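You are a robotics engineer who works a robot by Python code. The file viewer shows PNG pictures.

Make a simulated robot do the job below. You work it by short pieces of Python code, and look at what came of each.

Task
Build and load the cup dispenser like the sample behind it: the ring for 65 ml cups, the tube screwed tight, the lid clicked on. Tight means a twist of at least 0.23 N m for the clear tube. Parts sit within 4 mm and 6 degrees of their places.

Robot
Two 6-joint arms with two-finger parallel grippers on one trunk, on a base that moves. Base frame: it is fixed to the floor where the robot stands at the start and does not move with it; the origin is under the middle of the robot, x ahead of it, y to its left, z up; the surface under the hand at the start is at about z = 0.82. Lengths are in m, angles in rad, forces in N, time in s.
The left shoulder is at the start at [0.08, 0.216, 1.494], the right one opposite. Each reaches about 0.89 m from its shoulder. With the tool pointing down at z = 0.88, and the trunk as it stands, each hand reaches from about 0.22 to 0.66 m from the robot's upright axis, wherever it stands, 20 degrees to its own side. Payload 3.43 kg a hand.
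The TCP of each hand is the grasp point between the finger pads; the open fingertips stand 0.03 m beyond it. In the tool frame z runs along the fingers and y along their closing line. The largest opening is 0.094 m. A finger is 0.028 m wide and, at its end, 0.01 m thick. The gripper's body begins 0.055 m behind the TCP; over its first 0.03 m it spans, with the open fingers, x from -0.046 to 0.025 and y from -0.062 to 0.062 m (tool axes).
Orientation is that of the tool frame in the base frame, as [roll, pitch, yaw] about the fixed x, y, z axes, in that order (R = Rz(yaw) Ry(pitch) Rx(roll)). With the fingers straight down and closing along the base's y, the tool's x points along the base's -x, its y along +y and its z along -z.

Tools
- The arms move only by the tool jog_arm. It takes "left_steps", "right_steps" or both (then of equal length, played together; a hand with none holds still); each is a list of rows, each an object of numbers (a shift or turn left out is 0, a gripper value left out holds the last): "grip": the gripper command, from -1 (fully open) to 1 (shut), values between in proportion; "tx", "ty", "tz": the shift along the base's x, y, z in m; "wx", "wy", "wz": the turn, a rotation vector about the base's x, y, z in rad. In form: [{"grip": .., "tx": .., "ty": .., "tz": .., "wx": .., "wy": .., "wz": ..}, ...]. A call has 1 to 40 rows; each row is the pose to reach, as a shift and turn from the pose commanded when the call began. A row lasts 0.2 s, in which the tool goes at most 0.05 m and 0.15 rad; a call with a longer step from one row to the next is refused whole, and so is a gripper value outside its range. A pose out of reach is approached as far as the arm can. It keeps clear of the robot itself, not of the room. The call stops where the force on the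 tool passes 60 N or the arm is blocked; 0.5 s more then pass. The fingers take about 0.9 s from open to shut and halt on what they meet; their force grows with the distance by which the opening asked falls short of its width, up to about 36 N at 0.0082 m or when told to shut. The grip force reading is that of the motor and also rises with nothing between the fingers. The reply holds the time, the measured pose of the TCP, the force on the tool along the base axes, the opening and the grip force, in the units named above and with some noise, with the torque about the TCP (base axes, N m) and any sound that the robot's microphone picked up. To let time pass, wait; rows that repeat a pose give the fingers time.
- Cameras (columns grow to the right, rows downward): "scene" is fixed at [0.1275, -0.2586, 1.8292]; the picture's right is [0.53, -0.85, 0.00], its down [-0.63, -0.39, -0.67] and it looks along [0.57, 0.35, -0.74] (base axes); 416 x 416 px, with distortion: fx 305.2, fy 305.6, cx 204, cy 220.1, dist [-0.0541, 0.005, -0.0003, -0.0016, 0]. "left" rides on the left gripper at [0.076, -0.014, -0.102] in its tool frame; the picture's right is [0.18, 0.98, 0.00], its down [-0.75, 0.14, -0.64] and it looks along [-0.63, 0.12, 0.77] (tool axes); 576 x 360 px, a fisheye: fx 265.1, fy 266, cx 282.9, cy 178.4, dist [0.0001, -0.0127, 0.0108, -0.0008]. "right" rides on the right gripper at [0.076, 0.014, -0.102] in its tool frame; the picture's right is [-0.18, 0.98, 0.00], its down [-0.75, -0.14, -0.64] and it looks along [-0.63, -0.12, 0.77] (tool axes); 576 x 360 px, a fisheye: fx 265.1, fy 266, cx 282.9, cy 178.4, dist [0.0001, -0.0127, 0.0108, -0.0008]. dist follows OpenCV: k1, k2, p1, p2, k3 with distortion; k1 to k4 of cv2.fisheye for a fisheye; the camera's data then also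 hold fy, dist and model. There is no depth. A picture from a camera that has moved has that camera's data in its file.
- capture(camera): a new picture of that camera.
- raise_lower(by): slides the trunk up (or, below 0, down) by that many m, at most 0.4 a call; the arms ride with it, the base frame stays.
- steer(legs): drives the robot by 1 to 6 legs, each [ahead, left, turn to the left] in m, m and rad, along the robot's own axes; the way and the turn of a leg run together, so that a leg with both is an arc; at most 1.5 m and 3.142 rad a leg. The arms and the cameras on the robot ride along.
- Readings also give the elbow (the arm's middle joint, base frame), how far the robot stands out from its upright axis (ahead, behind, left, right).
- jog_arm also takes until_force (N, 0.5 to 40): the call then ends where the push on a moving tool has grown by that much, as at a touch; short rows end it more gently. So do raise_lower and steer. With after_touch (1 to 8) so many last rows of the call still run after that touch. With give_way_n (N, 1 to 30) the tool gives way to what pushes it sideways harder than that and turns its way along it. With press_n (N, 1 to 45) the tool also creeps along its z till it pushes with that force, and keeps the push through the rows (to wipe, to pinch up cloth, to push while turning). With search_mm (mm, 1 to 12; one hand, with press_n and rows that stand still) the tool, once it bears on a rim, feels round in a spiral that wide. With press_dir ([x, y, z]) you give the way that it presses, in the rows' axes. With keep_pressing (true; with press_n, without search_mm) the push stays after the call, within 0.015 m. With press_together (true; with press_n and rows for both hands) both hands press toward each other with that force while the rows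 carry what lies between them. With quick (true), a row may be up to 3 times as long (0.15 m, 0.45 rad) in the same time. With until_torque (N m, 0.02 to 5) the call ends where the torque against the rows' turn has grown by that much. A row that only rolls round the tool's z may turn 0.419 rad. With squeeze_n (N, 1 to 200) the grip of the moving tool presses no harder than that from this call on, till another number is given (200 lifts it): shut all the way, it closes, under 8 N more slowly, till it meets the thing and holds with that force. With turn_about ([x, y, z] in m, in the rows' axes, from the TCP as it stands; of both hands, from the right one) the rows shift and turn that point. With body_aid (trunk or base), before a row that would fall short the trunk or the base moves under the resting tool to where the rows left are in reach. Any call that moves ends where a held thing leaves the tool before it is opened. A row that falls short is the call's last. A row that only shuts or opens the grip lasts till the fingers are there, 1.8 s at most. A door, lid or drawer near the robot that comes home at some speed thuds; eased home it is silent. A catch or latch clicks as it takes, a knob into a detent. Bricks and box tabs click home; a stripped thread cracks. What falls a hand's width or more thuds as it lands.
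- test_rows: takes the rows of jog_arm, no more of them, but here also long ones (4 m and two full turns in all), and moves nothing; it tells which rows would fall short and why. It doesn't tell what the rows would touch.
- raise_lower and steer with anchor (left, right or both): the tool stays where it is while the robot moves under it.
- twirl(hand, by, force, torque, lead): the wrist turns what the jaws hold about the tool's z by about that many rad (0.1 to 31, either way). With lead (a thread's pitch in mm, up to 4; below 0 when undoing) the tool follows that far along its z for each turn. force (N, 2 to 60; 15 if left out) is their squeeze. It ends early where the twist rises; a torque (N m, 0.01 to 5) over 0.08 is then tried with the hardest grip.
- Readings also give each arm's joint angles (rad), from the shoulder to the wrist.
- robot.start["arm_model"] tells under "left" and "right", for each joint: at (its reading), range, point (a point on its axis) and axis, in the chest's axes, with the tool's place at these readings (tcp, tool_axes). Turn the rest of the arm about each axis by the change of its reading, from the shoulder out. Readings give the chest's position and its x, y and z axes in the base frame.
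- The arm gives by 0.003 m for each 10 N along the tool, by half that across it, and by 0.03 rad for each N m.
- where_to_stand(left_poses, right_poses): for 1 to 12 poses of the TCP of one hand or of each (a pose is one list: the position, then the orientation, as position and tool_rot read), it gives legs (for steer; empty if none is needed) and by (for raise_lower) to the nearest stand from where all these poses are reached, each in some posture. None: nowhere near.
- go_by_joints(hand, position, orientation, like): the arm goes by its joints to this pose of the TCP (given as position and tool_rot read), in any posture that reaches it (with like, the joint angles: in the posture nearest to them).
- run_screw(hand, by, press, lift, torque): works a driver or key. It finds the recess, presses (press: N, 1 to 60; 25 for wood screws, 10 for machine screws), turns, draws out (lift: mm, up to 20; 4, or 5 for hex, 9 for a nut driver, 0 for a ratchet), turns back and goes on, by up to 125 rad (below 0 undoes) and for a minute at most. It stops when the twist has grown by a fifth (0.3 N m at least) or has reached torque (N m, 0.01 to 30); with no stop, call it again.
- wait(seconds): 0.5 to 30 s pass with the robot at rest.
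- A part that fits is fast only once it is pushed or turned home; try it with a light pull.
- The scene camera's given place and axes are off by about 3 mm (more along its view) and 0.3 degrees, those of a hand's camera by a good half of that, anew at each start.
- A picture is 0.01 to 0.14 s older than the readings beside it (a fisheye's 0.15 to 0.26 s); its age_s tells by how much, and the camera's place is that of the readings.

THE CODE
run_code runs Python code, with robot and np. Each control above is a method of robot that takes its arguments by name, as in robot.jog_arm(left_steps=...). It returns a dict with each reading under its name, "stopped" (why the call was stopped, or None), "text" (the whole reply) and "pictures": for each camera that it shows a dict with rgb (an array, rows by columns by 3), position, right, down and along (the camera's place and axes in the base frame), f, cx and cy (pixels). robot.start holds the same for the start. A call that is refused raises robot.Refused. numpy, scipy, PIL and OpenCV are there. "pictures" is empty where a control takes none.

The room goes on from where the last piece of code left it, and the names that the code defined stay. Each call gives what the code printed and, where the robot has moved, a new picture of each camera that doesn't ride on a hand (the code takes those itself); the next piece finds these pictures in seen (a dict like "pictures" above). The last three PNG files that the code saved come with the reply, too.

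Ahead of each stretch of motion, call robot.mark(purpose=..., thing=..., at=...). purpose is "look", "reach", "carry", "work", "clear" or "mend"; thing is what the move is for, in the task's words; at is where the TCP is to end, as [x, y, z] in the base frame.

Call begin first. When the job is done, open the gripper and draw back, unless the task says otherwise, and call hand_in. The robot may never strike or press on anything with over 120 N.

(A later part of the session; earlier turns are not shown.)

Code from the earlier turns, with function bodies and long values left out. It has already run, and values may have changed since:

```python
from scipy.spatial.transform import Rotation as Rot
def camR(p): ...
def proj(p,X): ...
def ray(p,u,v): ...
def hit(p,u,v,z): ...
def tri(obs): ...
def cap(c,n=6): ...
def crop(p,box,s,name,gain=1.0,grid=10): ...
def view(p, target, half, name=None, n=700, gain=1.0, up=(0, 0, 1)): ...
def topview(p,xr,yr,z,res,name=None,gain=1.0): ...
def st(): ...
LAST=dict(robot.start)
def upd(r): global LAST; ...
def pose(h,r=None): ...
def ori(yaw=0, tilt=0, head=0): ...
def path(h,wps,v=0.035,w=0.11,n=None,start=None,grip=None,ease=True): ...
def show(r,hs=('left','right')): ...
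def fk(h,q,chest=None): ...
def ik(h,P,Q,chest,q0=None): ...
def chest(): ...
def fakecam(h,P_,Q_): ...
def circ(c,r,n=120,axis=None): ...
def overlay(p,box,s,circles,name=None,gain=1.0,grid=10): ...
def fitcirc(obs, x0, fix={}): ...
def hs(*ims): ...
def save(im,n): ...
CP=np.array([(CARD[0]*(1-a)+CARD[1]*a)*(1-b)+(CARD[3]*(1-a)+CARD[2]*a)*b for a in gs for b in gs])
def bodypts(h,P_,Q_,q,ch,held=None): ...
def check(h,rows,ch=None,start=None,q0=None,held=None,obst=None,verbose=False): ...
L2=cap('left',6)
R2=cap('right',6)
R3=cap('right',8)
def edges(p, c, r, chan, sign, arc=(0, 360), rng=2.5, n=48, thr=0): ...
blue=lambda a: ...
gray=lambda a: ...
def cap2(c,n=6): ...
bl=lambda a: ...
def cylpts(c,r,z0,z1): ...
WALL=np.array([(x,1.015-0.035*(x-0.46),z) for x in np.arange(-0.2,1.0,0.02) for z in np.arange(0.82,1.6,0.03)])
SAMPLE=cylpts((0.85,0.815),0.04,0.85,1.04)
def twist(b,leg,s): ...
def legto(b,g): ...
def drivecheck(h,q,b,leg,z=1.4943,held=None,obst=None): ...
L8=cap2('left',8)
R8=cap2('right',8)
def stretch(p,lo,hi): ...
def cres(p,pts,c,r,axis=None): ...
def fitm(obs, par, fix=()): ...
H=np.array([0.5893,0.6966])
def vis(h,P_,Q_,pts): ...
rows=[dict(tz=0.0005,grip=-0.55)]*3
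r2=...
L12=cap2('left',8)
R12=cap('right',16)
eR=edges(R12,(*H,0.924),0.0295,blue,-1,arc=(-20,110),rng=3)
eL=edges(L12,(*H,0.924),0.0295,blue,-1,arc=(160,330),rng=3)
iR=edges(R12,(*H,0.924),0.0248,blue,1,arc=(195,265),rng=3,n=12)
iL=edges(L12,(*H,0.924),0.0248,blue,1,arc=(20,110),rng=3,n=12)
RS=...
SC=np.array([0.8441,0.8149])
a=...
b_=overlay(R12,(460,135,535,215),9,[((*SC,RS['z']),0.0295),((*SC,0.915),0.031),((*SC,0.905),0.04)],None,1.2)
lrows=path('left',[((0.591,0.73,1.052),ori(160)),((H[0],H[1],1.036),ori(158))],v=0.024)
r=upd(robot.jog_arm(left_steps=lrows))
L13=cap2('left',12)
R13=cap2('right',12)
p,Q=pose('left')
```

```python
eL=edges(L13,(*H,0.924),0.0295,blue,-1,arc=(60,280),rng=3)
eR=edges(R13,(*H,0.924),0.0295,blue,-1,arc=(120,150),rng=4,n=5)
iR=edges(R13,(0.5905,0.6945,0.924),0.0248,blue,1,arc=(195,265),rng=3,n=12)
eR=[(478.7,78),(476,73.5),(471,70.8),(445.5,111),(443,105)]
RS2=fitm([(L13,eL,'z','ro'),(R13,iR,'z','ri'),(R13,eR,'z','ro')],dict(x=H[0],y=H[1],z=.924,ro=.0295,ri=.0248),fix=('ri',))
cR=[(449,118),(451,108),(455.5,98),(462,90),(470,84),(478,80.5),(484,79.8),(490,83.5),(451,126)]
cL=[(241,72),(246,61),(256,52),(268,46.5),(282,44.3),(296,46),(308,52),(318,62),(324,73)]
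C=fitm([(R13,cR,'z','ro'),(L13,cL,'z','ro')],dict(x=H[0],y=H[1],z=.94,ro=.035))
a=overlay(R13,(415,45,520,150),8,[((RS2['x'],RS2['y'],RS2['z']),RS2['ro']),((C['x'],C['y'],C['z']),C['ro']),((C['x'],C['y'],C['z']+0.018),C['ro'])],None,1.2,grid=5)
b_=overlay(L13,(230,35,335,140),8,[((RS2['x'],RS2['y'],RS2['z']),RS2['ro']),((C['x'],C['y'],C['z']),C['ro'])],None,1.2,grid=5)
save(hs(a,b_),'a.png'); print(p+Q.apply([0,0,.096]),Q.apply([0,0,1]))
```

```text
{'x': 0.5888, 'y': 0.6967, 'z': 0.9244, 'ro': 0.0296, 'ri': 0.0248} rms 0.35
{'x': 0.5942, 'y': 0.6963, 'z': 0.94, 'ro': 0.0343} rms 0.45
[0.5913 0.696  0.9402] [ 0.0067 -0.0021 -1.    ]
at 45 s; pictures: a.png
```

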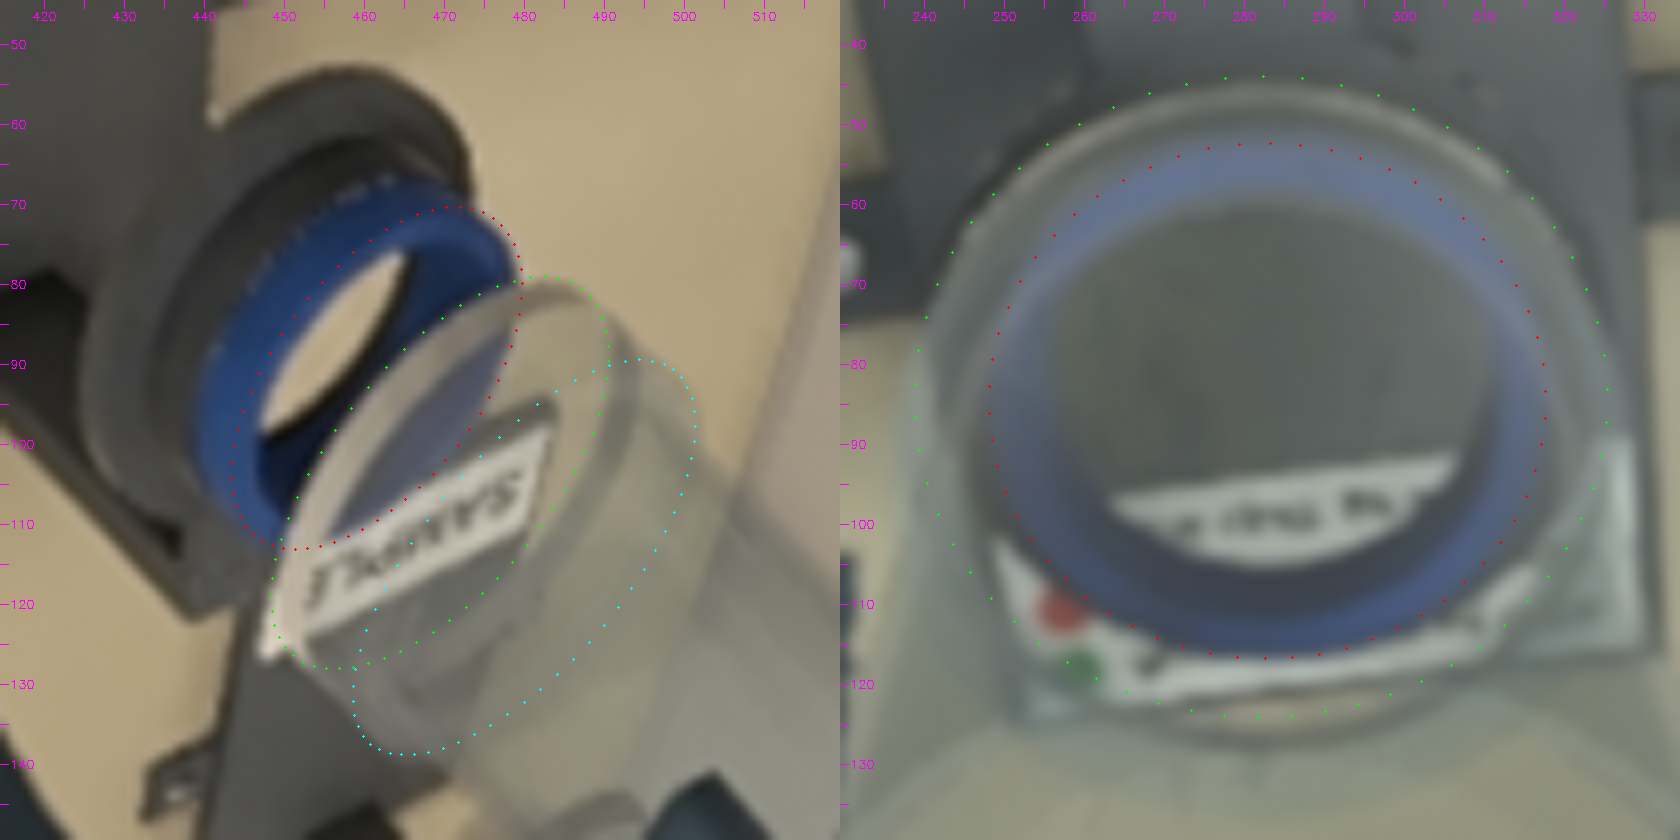

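```python
p,Q=pose('left'); d=np.array([-0.005,0.0004,0])
lrows=path('left',[(p+d+[0,0,-0.009],Q),(p+d+[0,0,-0.036],Q)],n=11)
robot.mark(purpose='carry',thing='clear tube',at=list(p+d+[0,0,-0.031]))
r=upd(robot.jog_arm(left_steps=lrows,until_force=4)); show(r,['left'])
L14=cap2('left',8); R14=cap2('right',8)
crop(L14,(220,25,350,150),7,'a.png',1.2,grid=5)
save(hs(view(R14,(*H,0.94),0.06,n=800,gain=1.3),view(R14,(*SC,0.94),0.06,n=800,gain=1.3)),'c.png')
```

```text
t 47.0 stopped: stopped in row 10 (left hand): the force on the tool changed by as much as was asked; the commanded pose now lies on the row's line, as far along as the tool got
left [0.5854, 0.6966, 1.0107] [-3.141, -0.007, -0.385] F [0.7, -0.2, -1.5] T [-0.02, 0.0, 0.0] open 0.0586 gf 20.6 q [-0.4, 0.466, 0.0, 1.309, 0.002, -1.772, 2.801]
base [0.0723, 0.4877, 0.357] chest [0.0712, 0.49, 1.4945]
["left joints allow a turn about the tool's z of: [5.76, -0.175]", 'stops so far: 1, the hardest at 62 N', "stopped in row 10 (left hand): the force on the tool changed by as much as was asked; the commanded pose now lies on the row's line, as far along as the tool got"]
at 47 s; pictures: scene, a.png, c.png
```

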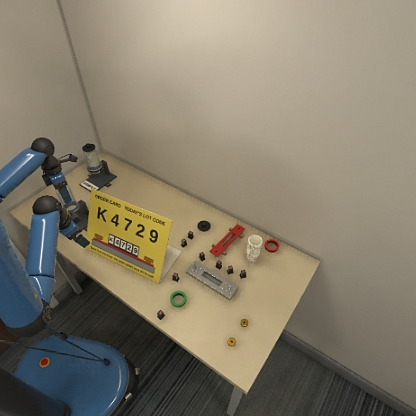

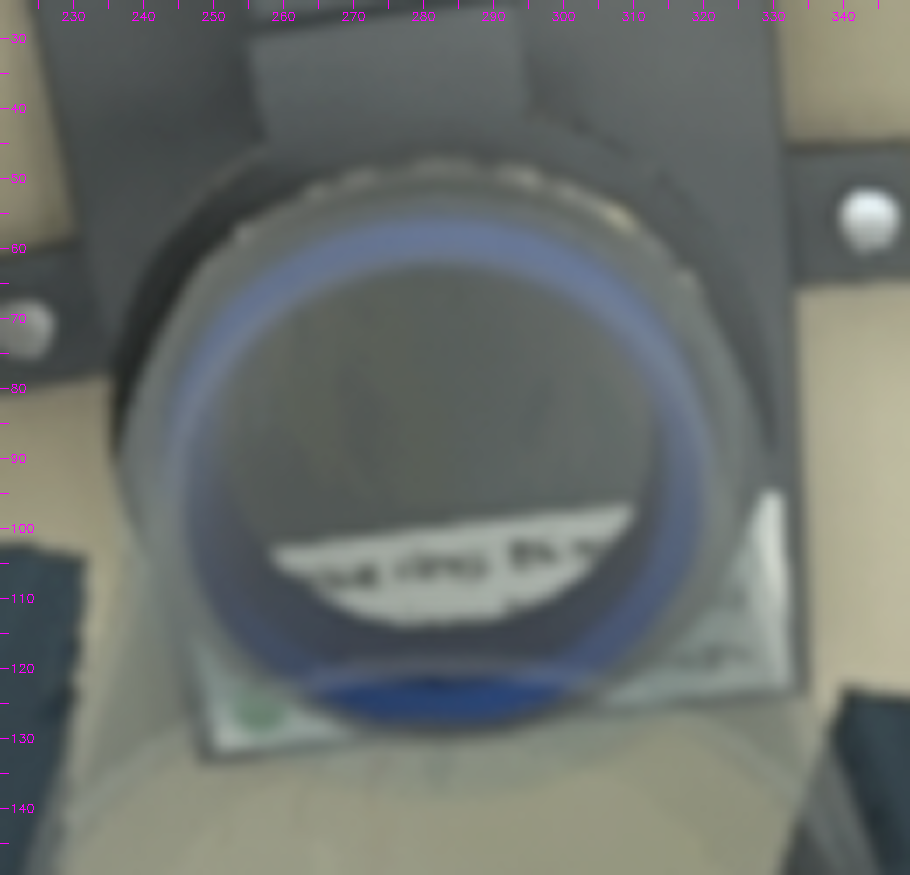

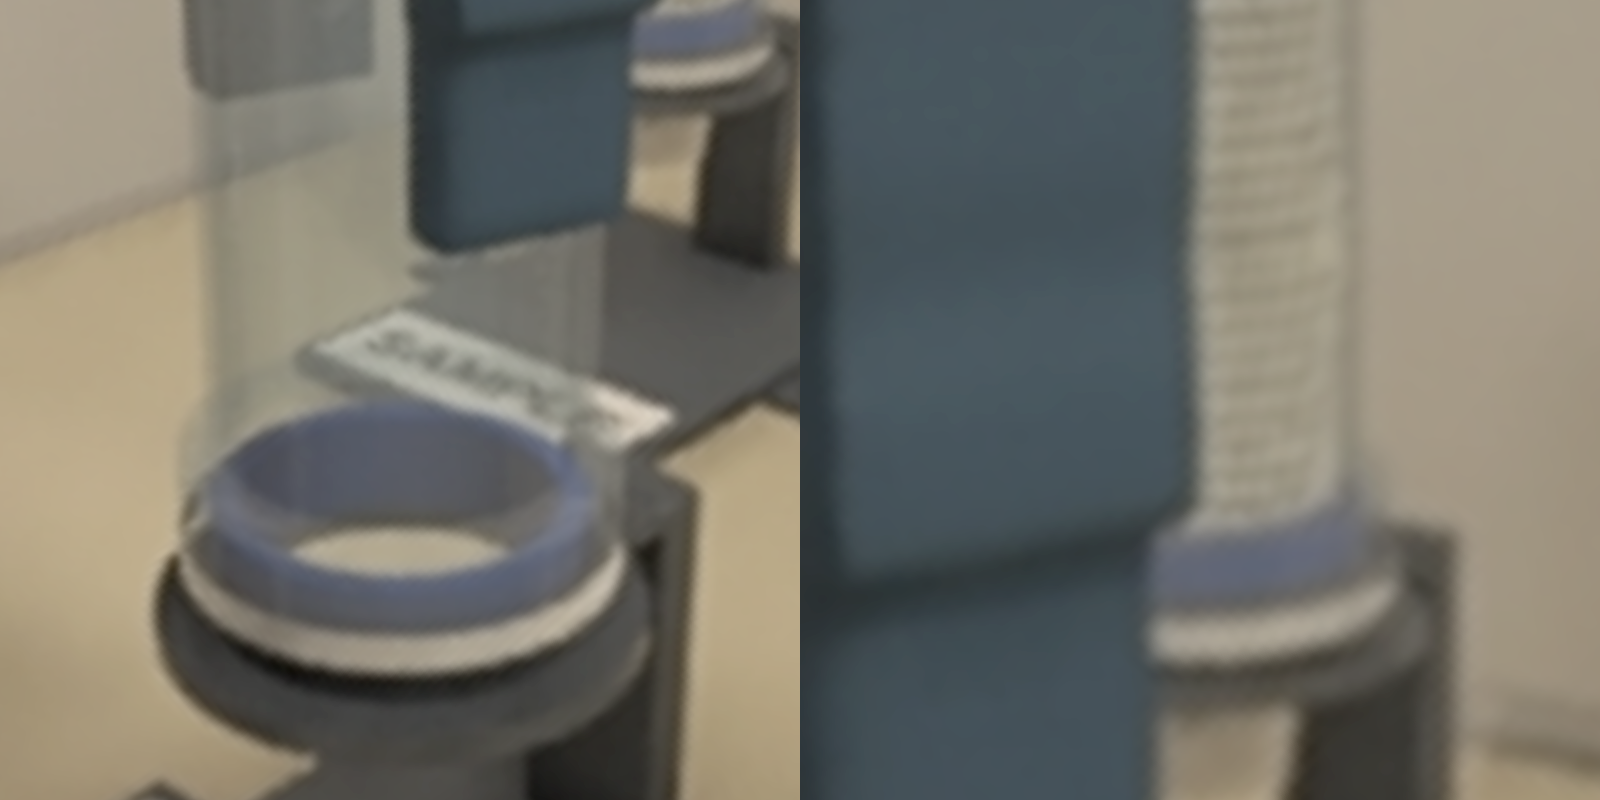

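```python
def collar(pR,z0,c=None):
    c=c if c is not None else (0.589,0.6965)
    e=edges(pR,(*c,z0),0.0343,gray,-1,arc=(175,290),rng=3,n=20,thr=3)
    return e
e=collar(R14,0.912); print(len(e))
C2=fitm([(R14,e,'z','ro')],dict(x=.589,y=.6965,z=.912,ro=.0343),fix=('ro','y'))
overlay(R14,(415,45,505,135),11,[((C2['x'],C2['y'],C2['z']),C2['ro']),((RS2['x'],RS2['y'],RS2['z']),RS2['ro']),((RS2['x'],RS2['y'],0.905),0.0305)],'a.png',1.3,grid=5)
r=upd(robot.wait(seconds=0.5)); show(r,['left'])
save(hs(crop(L13,(205,95,365,230),5,None,1.2),crop(L14,(205,95,365,230),5,None,1.2)),'b.png')
```

```text
20
{'x': 0.5895, 'y': 0.6965, 'z': 0.9141, 'ro': 0.0343} rms 0.07
t 47.5 stopped: None
left [0.5854, 0.6966, 1.0107] [-3.141, -0.007, -0.385] F [1.7, 1.2, -0.6] T [0.03, -0.05, 0.02] open 0.0586 gf 20.4 q [-0.4, 0.464, 0.0, 1.312, 0.002, -1.772, 2.803]
base [0.0724, 0.4877, 0.357] chest [0.0723, 0.49, 1.494]
['stops so far: 1, the hardest at 62 N']
at 47 s; pictures: scene, a.png, b.png
```

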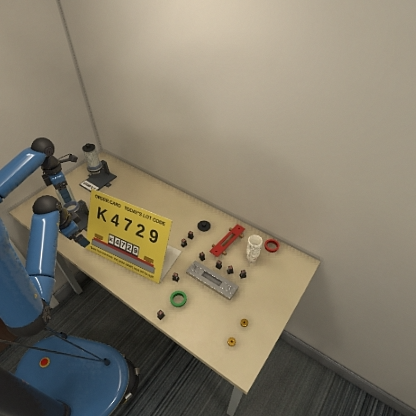

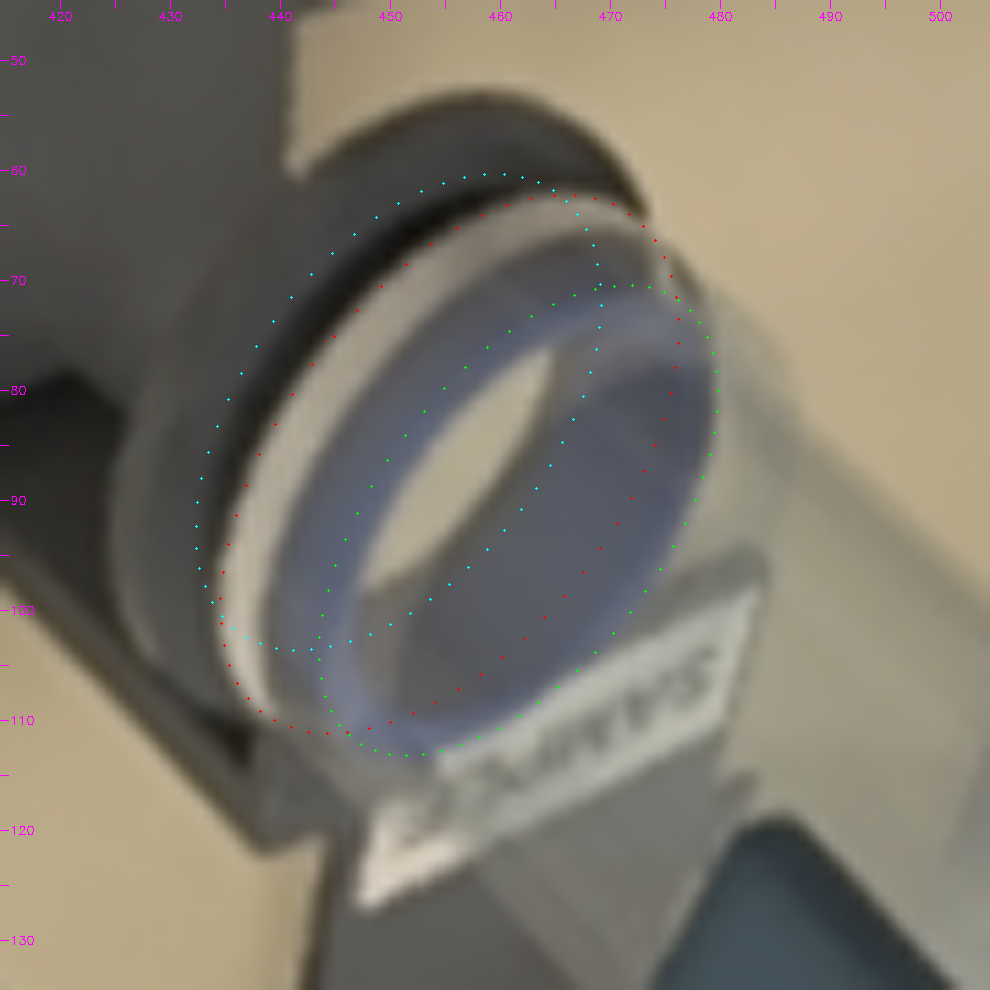

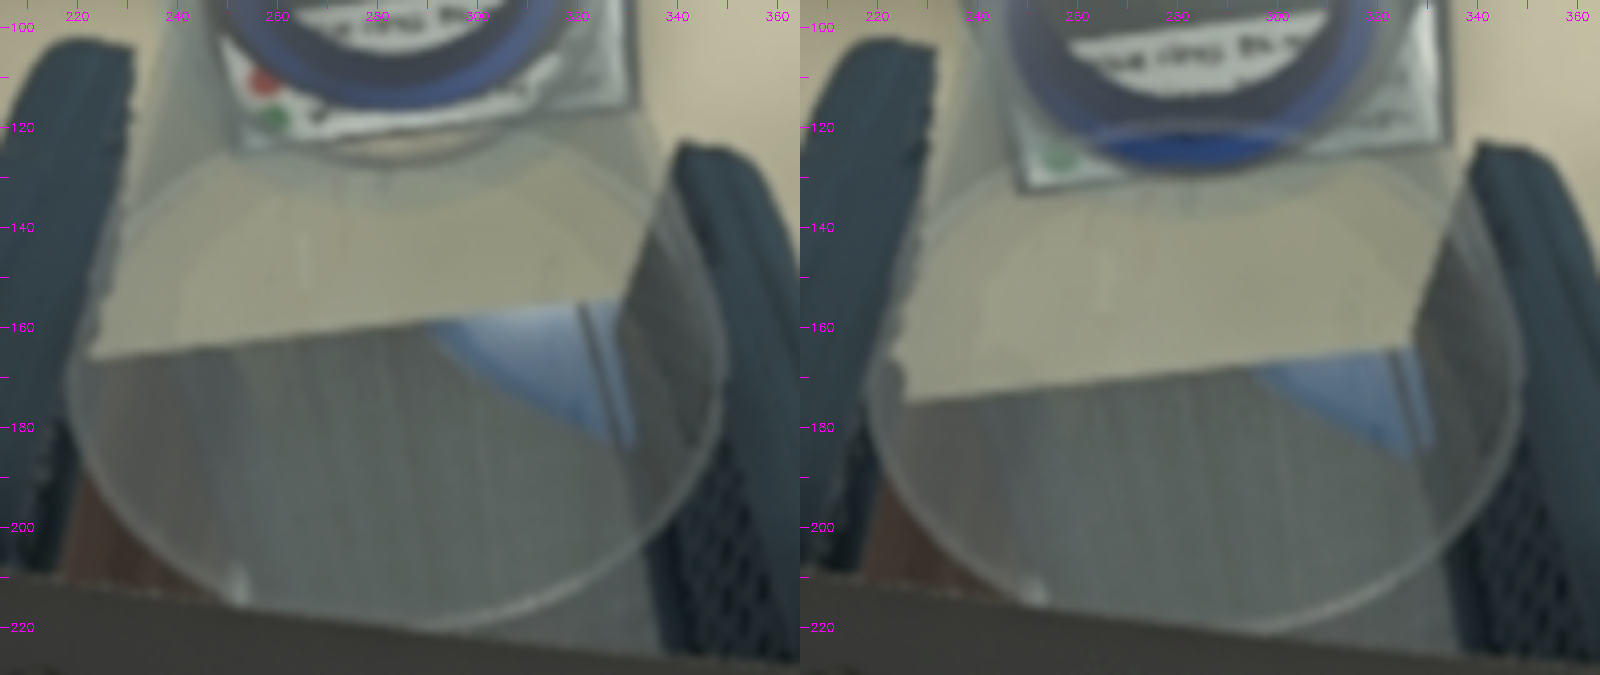

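```python
p,Q=pose('left')
def turnrows(total,step=0.14):
    n=int(np.ceil(total/step)); return [dict(wz=-total*(i+1)/n) for i in range(n)]
robot.mark(purpose='work',thing='clear tube',at=[H[0],H[1],1.005])
ta=Q.apply([0.003,0,0])
r=upd(robot.jog_arm(left_steps=turnrows(2.1),turn_about=[float(x) for x in ta],press_n=4,until_torque=0.12,squeeze_n=12)); show(r,['left'])
R15=cap2('right',8); L15=cap2('left',8)
e=collar(R15,0.913); C2=fitm([(R15,e,'z','ro')],dict(x=.589,y=.6965,z=.912,ro=.0343),fix=('ro','y'))
save(hs(view(R15,(*H,0.94),0.06,n=800,gain=1.3),crop(L15,(205,25,365,230),4,None,1.2)),'c.png')
```

```text
t 50.9 stopped: None
left [0.5895, 0.6973, 1.0071] [3.139, -0.002, -2.481] F [-3.8, 1.0, 3.3] T [-0.03, -0.05, 0.07] open 0.0586 gf 10.8 q [-0.4, 0.482, 0.0, 1.278, 0.0, -1.763, 0.705]
base [0.0723, 0.4877, 0.357] chest [0.0709, 0.489, 1.4945]
["left joints allow a turn about the tool's z of: [3.665, -2.269]", 'stops so far: 1, the hardest at 62 N']
{'x': 0.5889, 'y': 0.6965, 'z': 0.9109, 'ro': 0.0343} rms 0.09
at 51 s; pictures: scene, c.png
```

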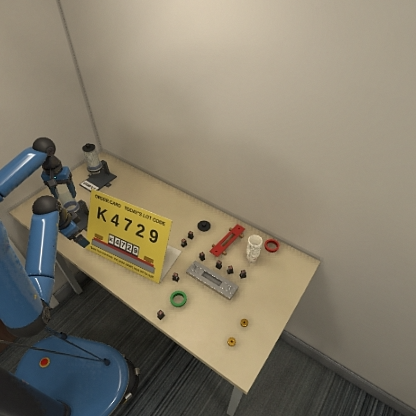

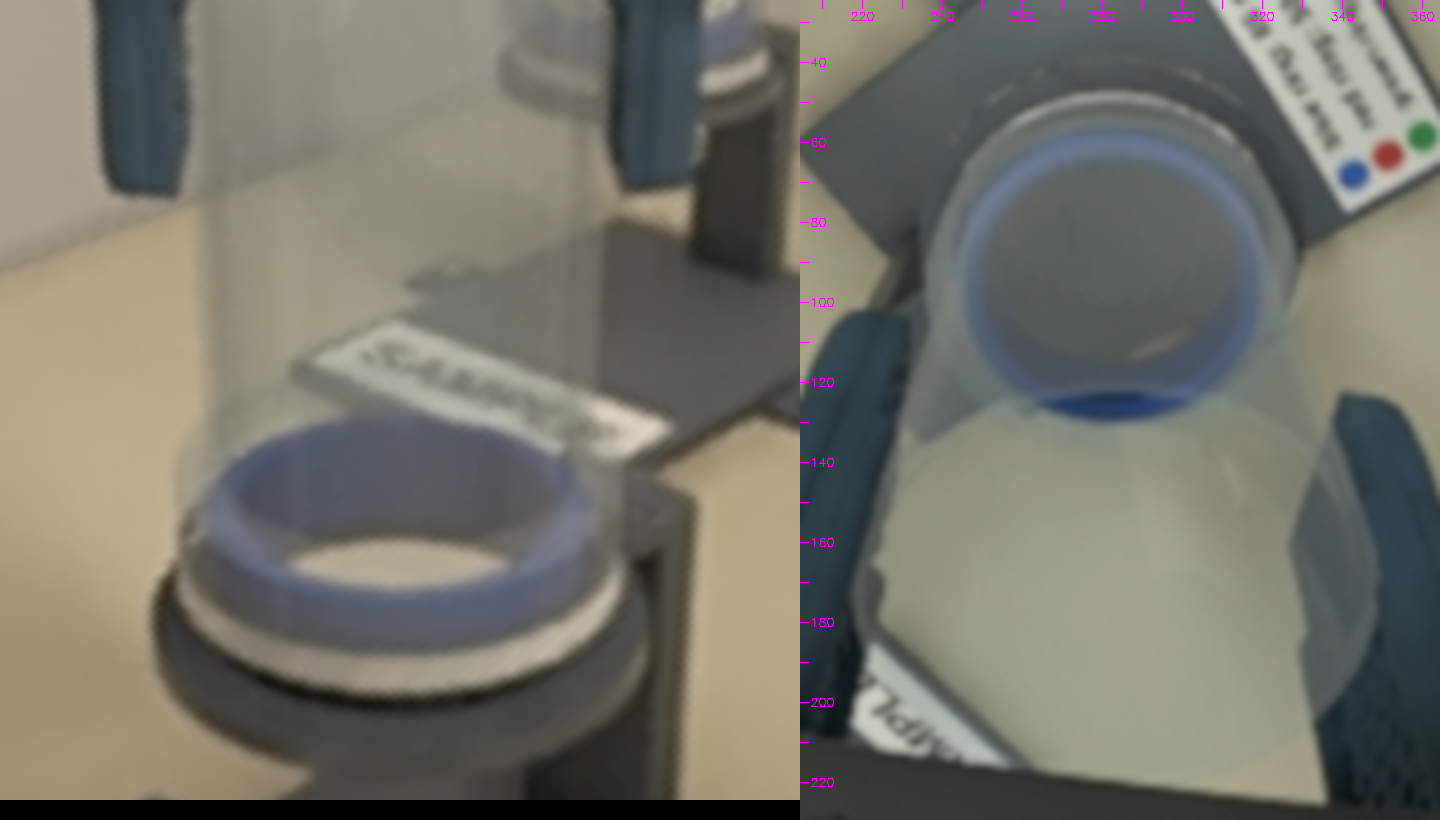

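```python
p,Q=pose('left')
ta=Q.apply([0.0018,0,0])+np.array([-0.0003,0,0])
r=upd(robot.jog_arm(left_steps=turnrows(3.55),turn_about=[float(x) for x in ta],press_n=4,until_torque=0.13)); show(r,['left'])
R16=cap2('right',8); L16=cap2('left',8)
save(hs(view(R16,(*H,0.94),0.06,n=800,gain=1.3),crop(L16,(205,25,365,230),4,None,1.2)),'c.png')
```

```text
t 56.7 stopped: None
left [0.588, 0.6966, 1.0059] [3.139, -0.004, 0.245] F [-0.3, 1.1, 2.5] T [-0.03, -0.02, 0.05] open 0.0586 gf 10.4 q [-0.403, 0.469, 0.0, 1.292, -0.002, -1.758, -2.847]
base [0.0723, 0.4877, 0.357] chest [0.071, 0.4894, 1.4945]
["left joints allow a turn about the tool's z of: [0.175, -5.76]", 'stops so far: 1, the hardest at 62 N']
at 57 s; pictures: scene, c.png
```

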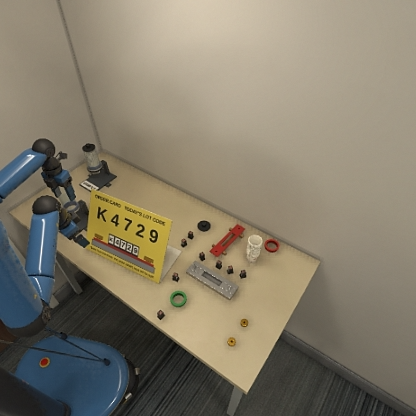

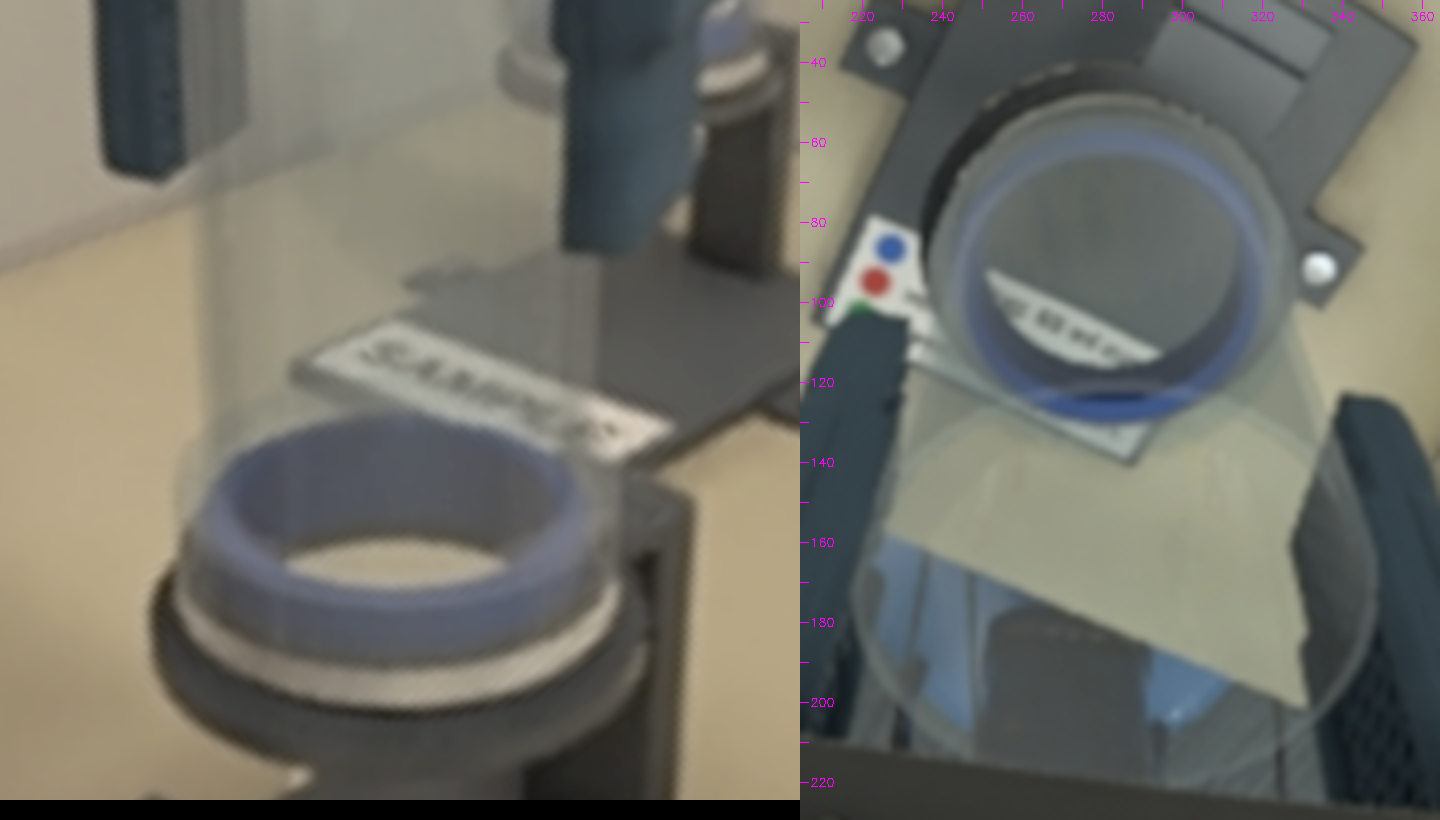

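```python
ang=np.cumsum([0.2]+[0.41]*11+[0.2]); print(ang[-1])
rows=[dict(grip=-0.6)]+[dict(wz=float(a),grip=-0.6) for a in ang]+[dict(wz=float(ang[-1]),grip=-0.6),dict(wz=float(ang[-1]),grip=1.0)]
robot.mark(purpose='work',thing='clear tube',at=[H[0],H[1],1.004])
r=upd(robot.jog_arm(left_steps=rows,squeeze_n=12)); show(r,['left'])
R17=cap2('right',8); L17=cap2('left',8)
save(hs(view(R17,(*H,0.94),0.06,n=800,gain=1.3),crop(L17,(205,25,365,230),4,None,1.2)),'c.png')
```

```text
4.910000000000001
t 62.4 stopped: None
left [0.5884, 0.6958, 1.004] [3.14, 0.001, -1.121] F [1.7, 1.9, -0.1] T [-0.01, 0.0, 0.0] open 0.0586 gf 10.4 q [-0.403, 0.471, 0.0, 1.283, 0.0, -1.754, 2.07]
base [0.0724, 0.4877, 0.357] chest [0.0725, 0.4906, 1.4941]
["left joints allow a turn about the tool's z of: [5.061, -0.873]", 'stops so far: 1, the hardest at 62 N']
at 62 s; pictures: scene, c.png
```

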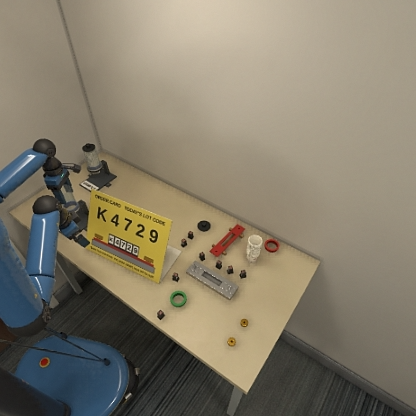

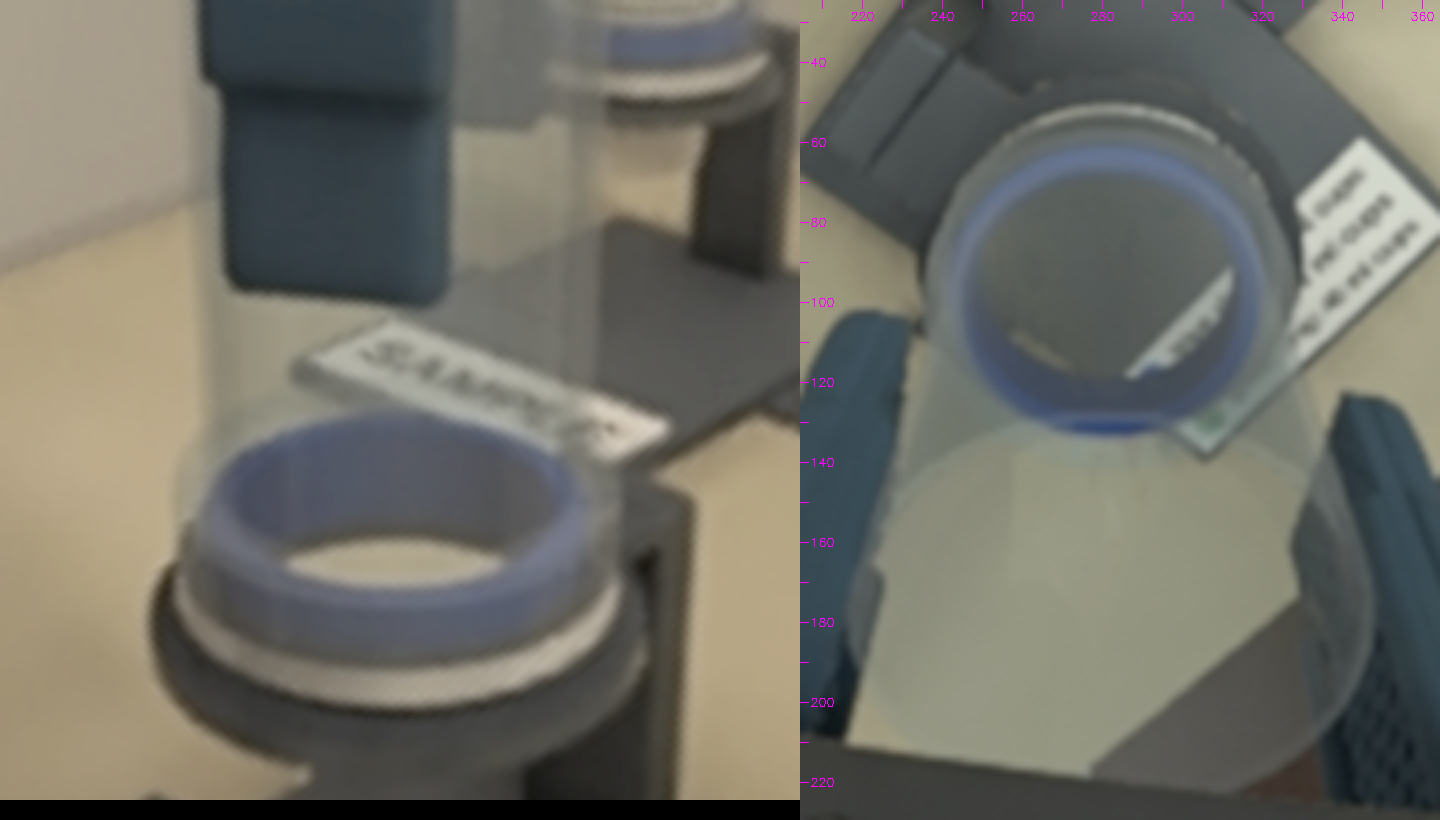

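```python
r=upd(robot.jog_arm(left_steps=turnrows(4.8,0.125),press_n=3,until_torque=0.13)); show(r,['left'])
R18=cap2('right',8); L18=cap2('left',8)
save(hs(view(R18,(*H,0.94),0.06,n=800,gain=1.3),crop(L18,(205,25,365,230),4,None,1.2)),'c.png')
```

```text
t 68.8 stopped: stopped in row 30 (left hand): the torque grew by the amount asked; the commanded pose is now the measured one
left [0.5874, 0.6971, 1.001] [-3.141, 0.001, 1.729] F [0.5, 1.3, 0.4] T [-0.02, 0.03, -0.11] open 0.0584 gf 9.6 q [-0.4, 0.473, 0.0, 1.272, 0.002, -1.745, -1.368]
base [0.0723, 0.4876, 0.357] chest [0.0706, 0.4905, 1.4939]
["left joints allow a turn about the tool's z of: [1.571, -4.363]", 'stops so far: 1, the hardest at 62 N', 'stopped in row 30 (left hand): the torque grew by the amount asked; the commanded pose is now the measured one']
at 69 s; pictures: scene, c.png
```

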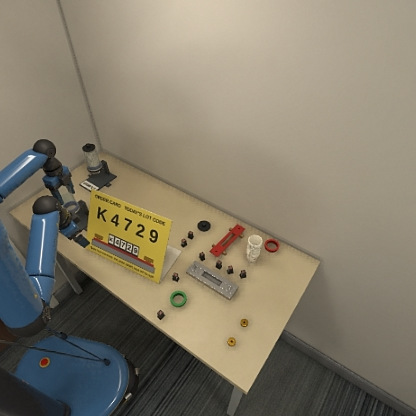

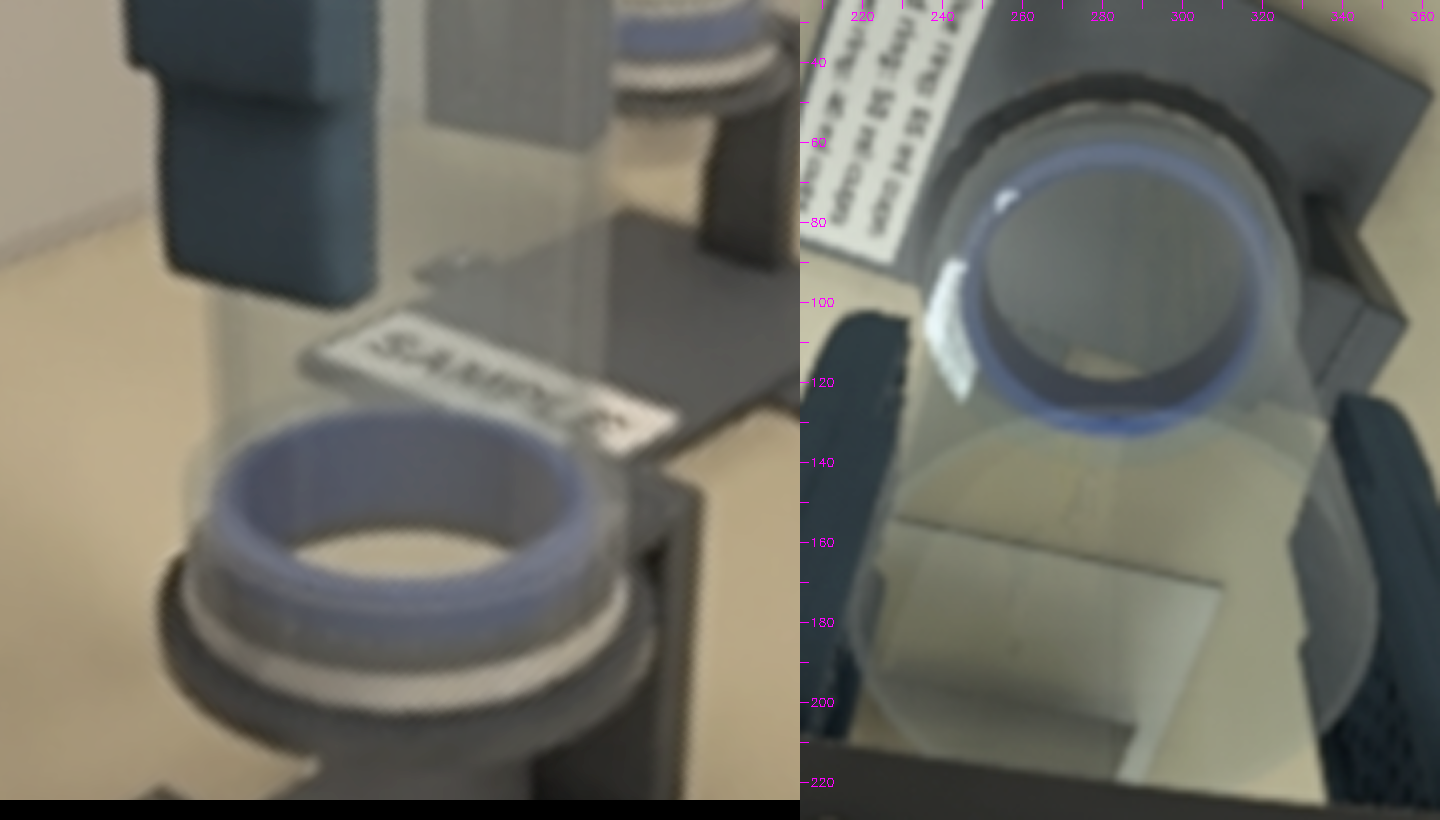

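```python
rows=[dict(wz=-0.0125*(i+1)) for i in range(4)]+[dict(wz=-0.05)]*3
r=upd(robot.jog_arm(left_steps=rows,until_torque=0.55)); show(r,['left'])
```

```text
t 70.3 stopped: None
left [0.5874, 0.6971, 1.001] [3.141, 0.001, 1.682] F [-0.9, -1.3, 1.3] T [-0.02, -0.03, 0.19] open 0.0584 gf 10.0 q [-0.4, 0.473, 0.0, 1.272, 0.002, -1.745, -1.412]
base [0.0723, 0.4877, 0.357] chest [0.0709, 0.4906, 1.4939]
["left joints allow a turn about the tool's z of: [1.571, -4.363]", 'stops so far: 1, the hardest at 62 N']
at 70 s; pictures: scene
```

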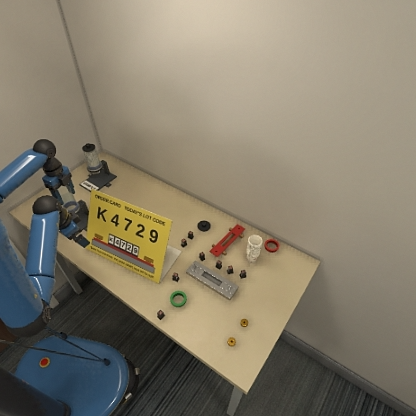

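```python
rows=[dict(grip=1.0),dict(grip=1.0)]+[dict(wz=-0.025*(i+1),grip=1.0) for i in range(24)]
r=upd(robot.jog_arm(left_steps=rows,until_torque=0.14,squeeze_n=25)); show(r,['left'])
```

```text
t 73.3 stopped: stopped in row 9 (left hand): the torque grew by the amount asked; the commanded pose is now the measured one
left [0.5874, 0.6971, 1.0009] [3.141, 0.002, 1.54] F [0.4, 0.1, 0.4] T [-0.03, 0.03, -0.23] open 0.0582 gf 20.4 q [-0.4, 0.475, 0.0, 1.271, 0.002, -1.745, -1.557]
base [0.0723, 0.4877, 0.357] chest [0.0705, 0.4907, 1.494]
["left joints allow a turn about the tool's z of: [1.396, -4.538]", 'stops so far: 1, the hardest at 62 N', 'stopped in row 9 (left hand): the torque grew by the amount asked; the commanded pose is now the measured one']
at 73 s; pictures: scene
```

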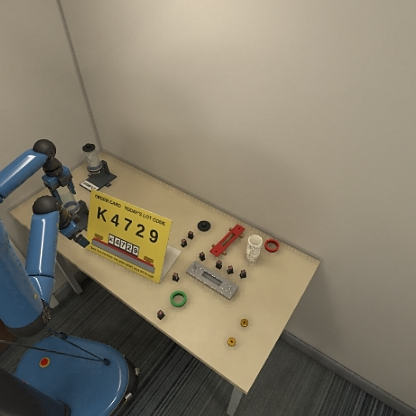

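```python
rows=[dict(wz=-0.015*(i+1)) for i in range(4)]+[dict(wz=-0.06)]*3
r=upd(robot.jog_arm(left_steps=rows)); show(r,['left'])
```

```text
t 74.7 stopped: None
left [0.5874, 0.6971, 1.0008] [-3.139, 0.003, 1.498] F [-0.8, -0.3, 0.1] T [-0.05, 0.04, 0.4] open 0.0582 gf 20.6 q [-0.4, 0.475, 0.0, 1.271, 0.002, -1.745, -1.595]
base [0.0723, 0.4877, 0.357] chest [0.0706, 0.4905, 1.494]
["left joints allow a turn about the tool's z of: [1.396, -4.538]", 'stops so far: 1, the hardest at 62 N']
at 75 s; pictures: scene
```

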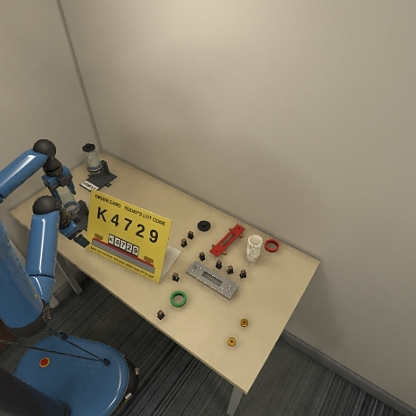

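```python
cR3=[(429.5,128),(432,112),(440,101),(452,94),(464,92),(476,97),(483.5,110),(483,124),(476,139),(463,149.5),(449,152.3),(437,147)]
cR2=[(509,234),(511,227),(518,219),(527,213),(533,212),(536.5,216),(533,225),(524,233),(513,238.3)]
eR8=edges(R8,(0.8165,-0.049,0.945),0.026,gray,-1,arc=(-90,40),rng=3,n=16)
CU=fitm([(R3,cR3,'z','r'),(R2,cR2,'z','r')],dict(x=.818,y=-.05,z=.944,r=.026))
cc=(CU['x'],CU['y'],CU['z'])
save(hs(overlay(R8,(125,25,200,120),8,[(cc,CU['r']),((*cc[:2],0.82),0.018)],None,1.0),overlay(R3,(375,45,495,160),6,[(cc,CU['r']),((*cc[:2],0.82),0.018),((*cc[:2],0.86),CU['r'])],None,1.0)),'a.png')
c0=(0.872,0.203,0.831)
e1=edges(R8,c0,0.0295,gray,1,rng=4); e2=edges(L8,c0,0.0295,gray,1,rng=5,arc=(60,260)); e3=edges(L2,c0,0.0295,gray,1,rng=4)
LD=fitm([(R8,e1,'z','r'),(L8,e2,'z','r'),(L2,e3,'z','r')],dict(x=.872,y=.203,z=.831,r=.0295))
lc=(LD['x'],LD['y'],LD['z'])
save(hs(overlay(R8,(305,20,355,70),14,[(lc,LD['r']),((*lc[:2],lc[2]+0.017),0.01)],None,2.0),overlay(L8,(318,0,378,50),12,[(lc,LD['r']),((*lc[:2],lc[2]+0.017),0.01)],None,1.5)),'b.png')
d=[np.pi,0,np.pi]
print(robot.where_to_stand(left_poses=[[lc[0],lc[1],0.863]+d],right_poses=[[cc[0],cc[1],0.958]+d])['text'])
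for bx,by,hd,dz in [(0.22,0.08,0,-.1),(0.22,0.1,-12,-.04),(0.24,0.08,-8,-.04),(0.25,0.1,-12,0),(0.26,0.08,-10,0),(0.22,0.08,-20,0)]:
    ch=[bx,by,1.4943+dz,np.radians(hd)]; out=[]
    for h,P_ in (('left',np.array([*lc[:2],0.863])),('right',np.array([*cc[:2],0.958]))):
        q,e=ik(h,P_,ori(hd),ch); cl=min(np.linalg.norm(CP-c,axis=1).min()-r for c,r,nm in bodypts(h,P_,ori(hd),q,ch)); out.append((h,round(q[3],2),round(e,4),round(cl,3)))
    print(bx,by,hd,dz,out)
```

```text
{'x': 0.8209, 'y': -0.0469, 'z': 0.9401, 'r': 0.0262} rms 0.91
{'x': 0.8648, 'y': 0.2047, 'z': 0.825, 'r': 0.0301} rms 1.5
legs: [[0.075, -0.375, 0.0], [0.0, 0.0, -0.524]]
by: -0.1
0.22 0.08 0 -0.1 [('left', np.float64(0.76), np.float64(0.0), np.float64(0.021)), ('right', np.float64(1.35), np.float64(0.0), np.float64(0.232))]
0.22 0.1 -12 -0.04 [('left', np.float64(0.8), np.float64(0.0), np.float64(0.038)), ('right', np.float64(0.91), np.float64(0.0), np.float64(0.22))]
0.24 0.08 -8 -0.04 [('left', np.float64(0.86), np.float64(0.0), np.float64(0.033)), ('right', np.float64(1.13), np.float64(0.0), np.float64(0.225))]
0.25 0.1 -12 0 [('left', np.float64(0.78), np.float64(0.0), np.float64(0.054)), ('right', np.float64(0.97), np.float64(0.0), np.float64(0.22))]
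0.26 0.08 -10 0 [('left', np.float64(0.82), np.float64(0.0), np.float64(0.05)), ('right', np.float64(1.06), np.float64(0.0), np.float64(0.222))]
0.22 0.08 -20 0 [('left', np.float64(0.79), np.float64(0.0), np.float64(0.052)), ('right', np.float64(0.22), np.float64(0.0067), np.float64(0.21))]
at 75 s; pictures: scene, a.png, b.png
```

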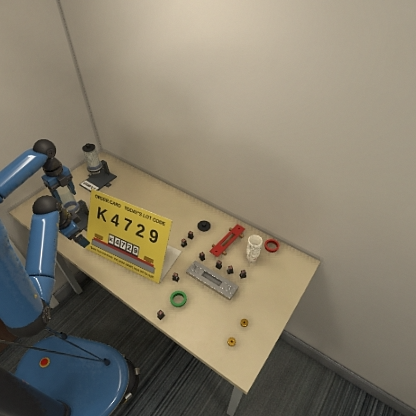

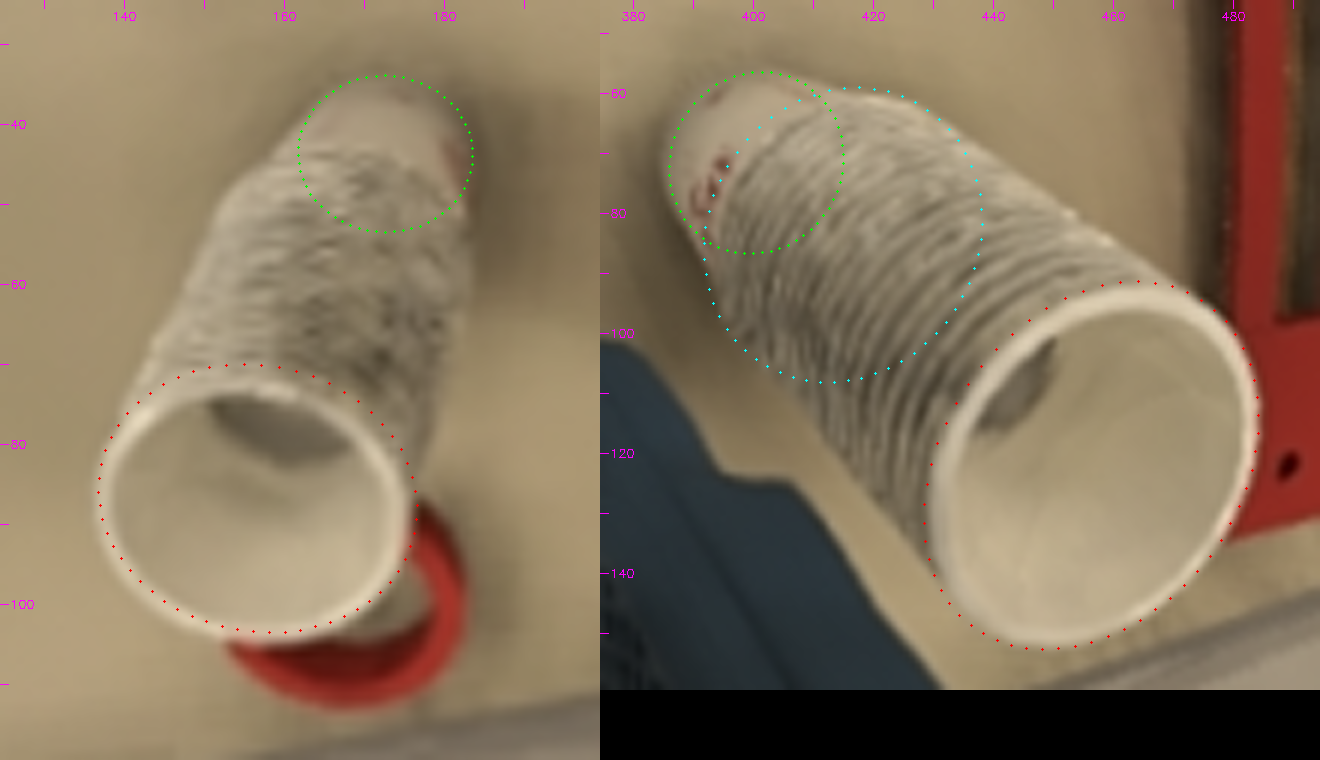

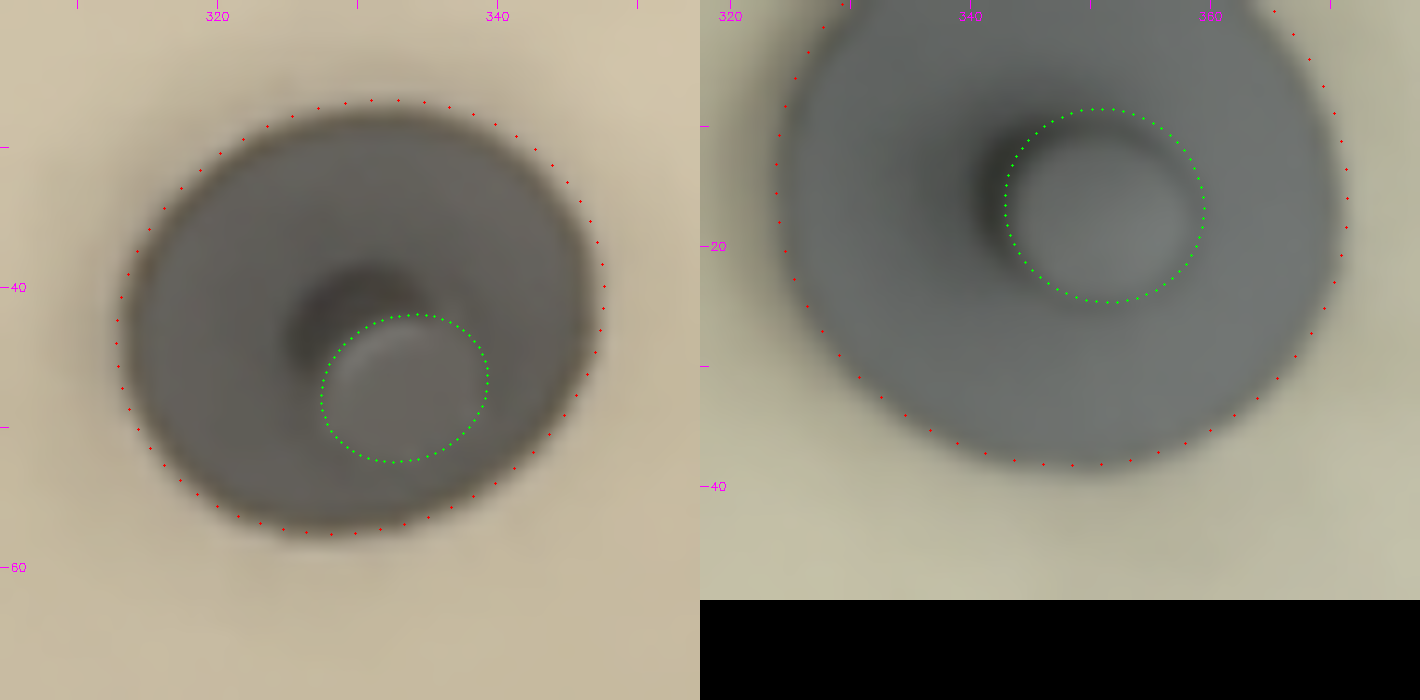

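```python
S10=cap('scene',6)
crop(S10,(0,300,260,416),5,'a.png',1.6,grid=10)
b=np.array(LAST['robot x, y, heading']); Rb=Rot.from_euler('z',-b[2])
for uv in [(138,378),(134,364),(120,350),(95,339),(60,334),(134,392),(122,408),(108,416)]:
    print(uv,[np.round(Rb.apply(hit(S10,*uv,z)-[b[0],b[1],0]),3) for z in (0.08,0.2)])
print('leg',[hit(S10,u,v,z) for u,v,z in[(234,386,.79),(227,412,.3),(227,412,.0),(233,415,0)]])
```

```text
(138, 378) [array([ 0.158, -0.286,  0.08 ]), array([ 0.133, -0.316,  0.2  ])]
(134, 364) [array([ 0.222, -0.241,  0.08 ]), array([ 0.193, -0.274,  0.2  ])]
(120, 350) [array([ 0.278, -0.138,  0.08 ]), array([ 0.244, -0.178,  0.2  ])]
(95, 339) [array([0.307, 0.027, 0.08 ]), array([ 0.271, -0.024,  0.2  ])]
(60, 334) [array([0.29 , 0.242, 0.08 ]), array([0.255, 0.176, 0.2  ])]
(134, 392) [array([ 0.089, -0.289,  0.08 ]), array([ 0.068, -0.318,  0.2  ])]
(122, 408) [array([ 0.006, -0.254,  0.08 ]), array([-0.009, -0.286,  0.2  ])]
(108, 416) [array([-0.043, -0.199,  0.08 ]), array([-0.055, -0.235,  0.2  ])]
leg [array([ 0.3825, -0.2105,  0.79  ]), array([ 0.3938, -0.2123,  0.3   ]), array([ 0.446 , -0.2032,  0.    ]), array([ 0.4502, -0.2366,  0.    ])]
at 75 s; pictures: a.png
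```

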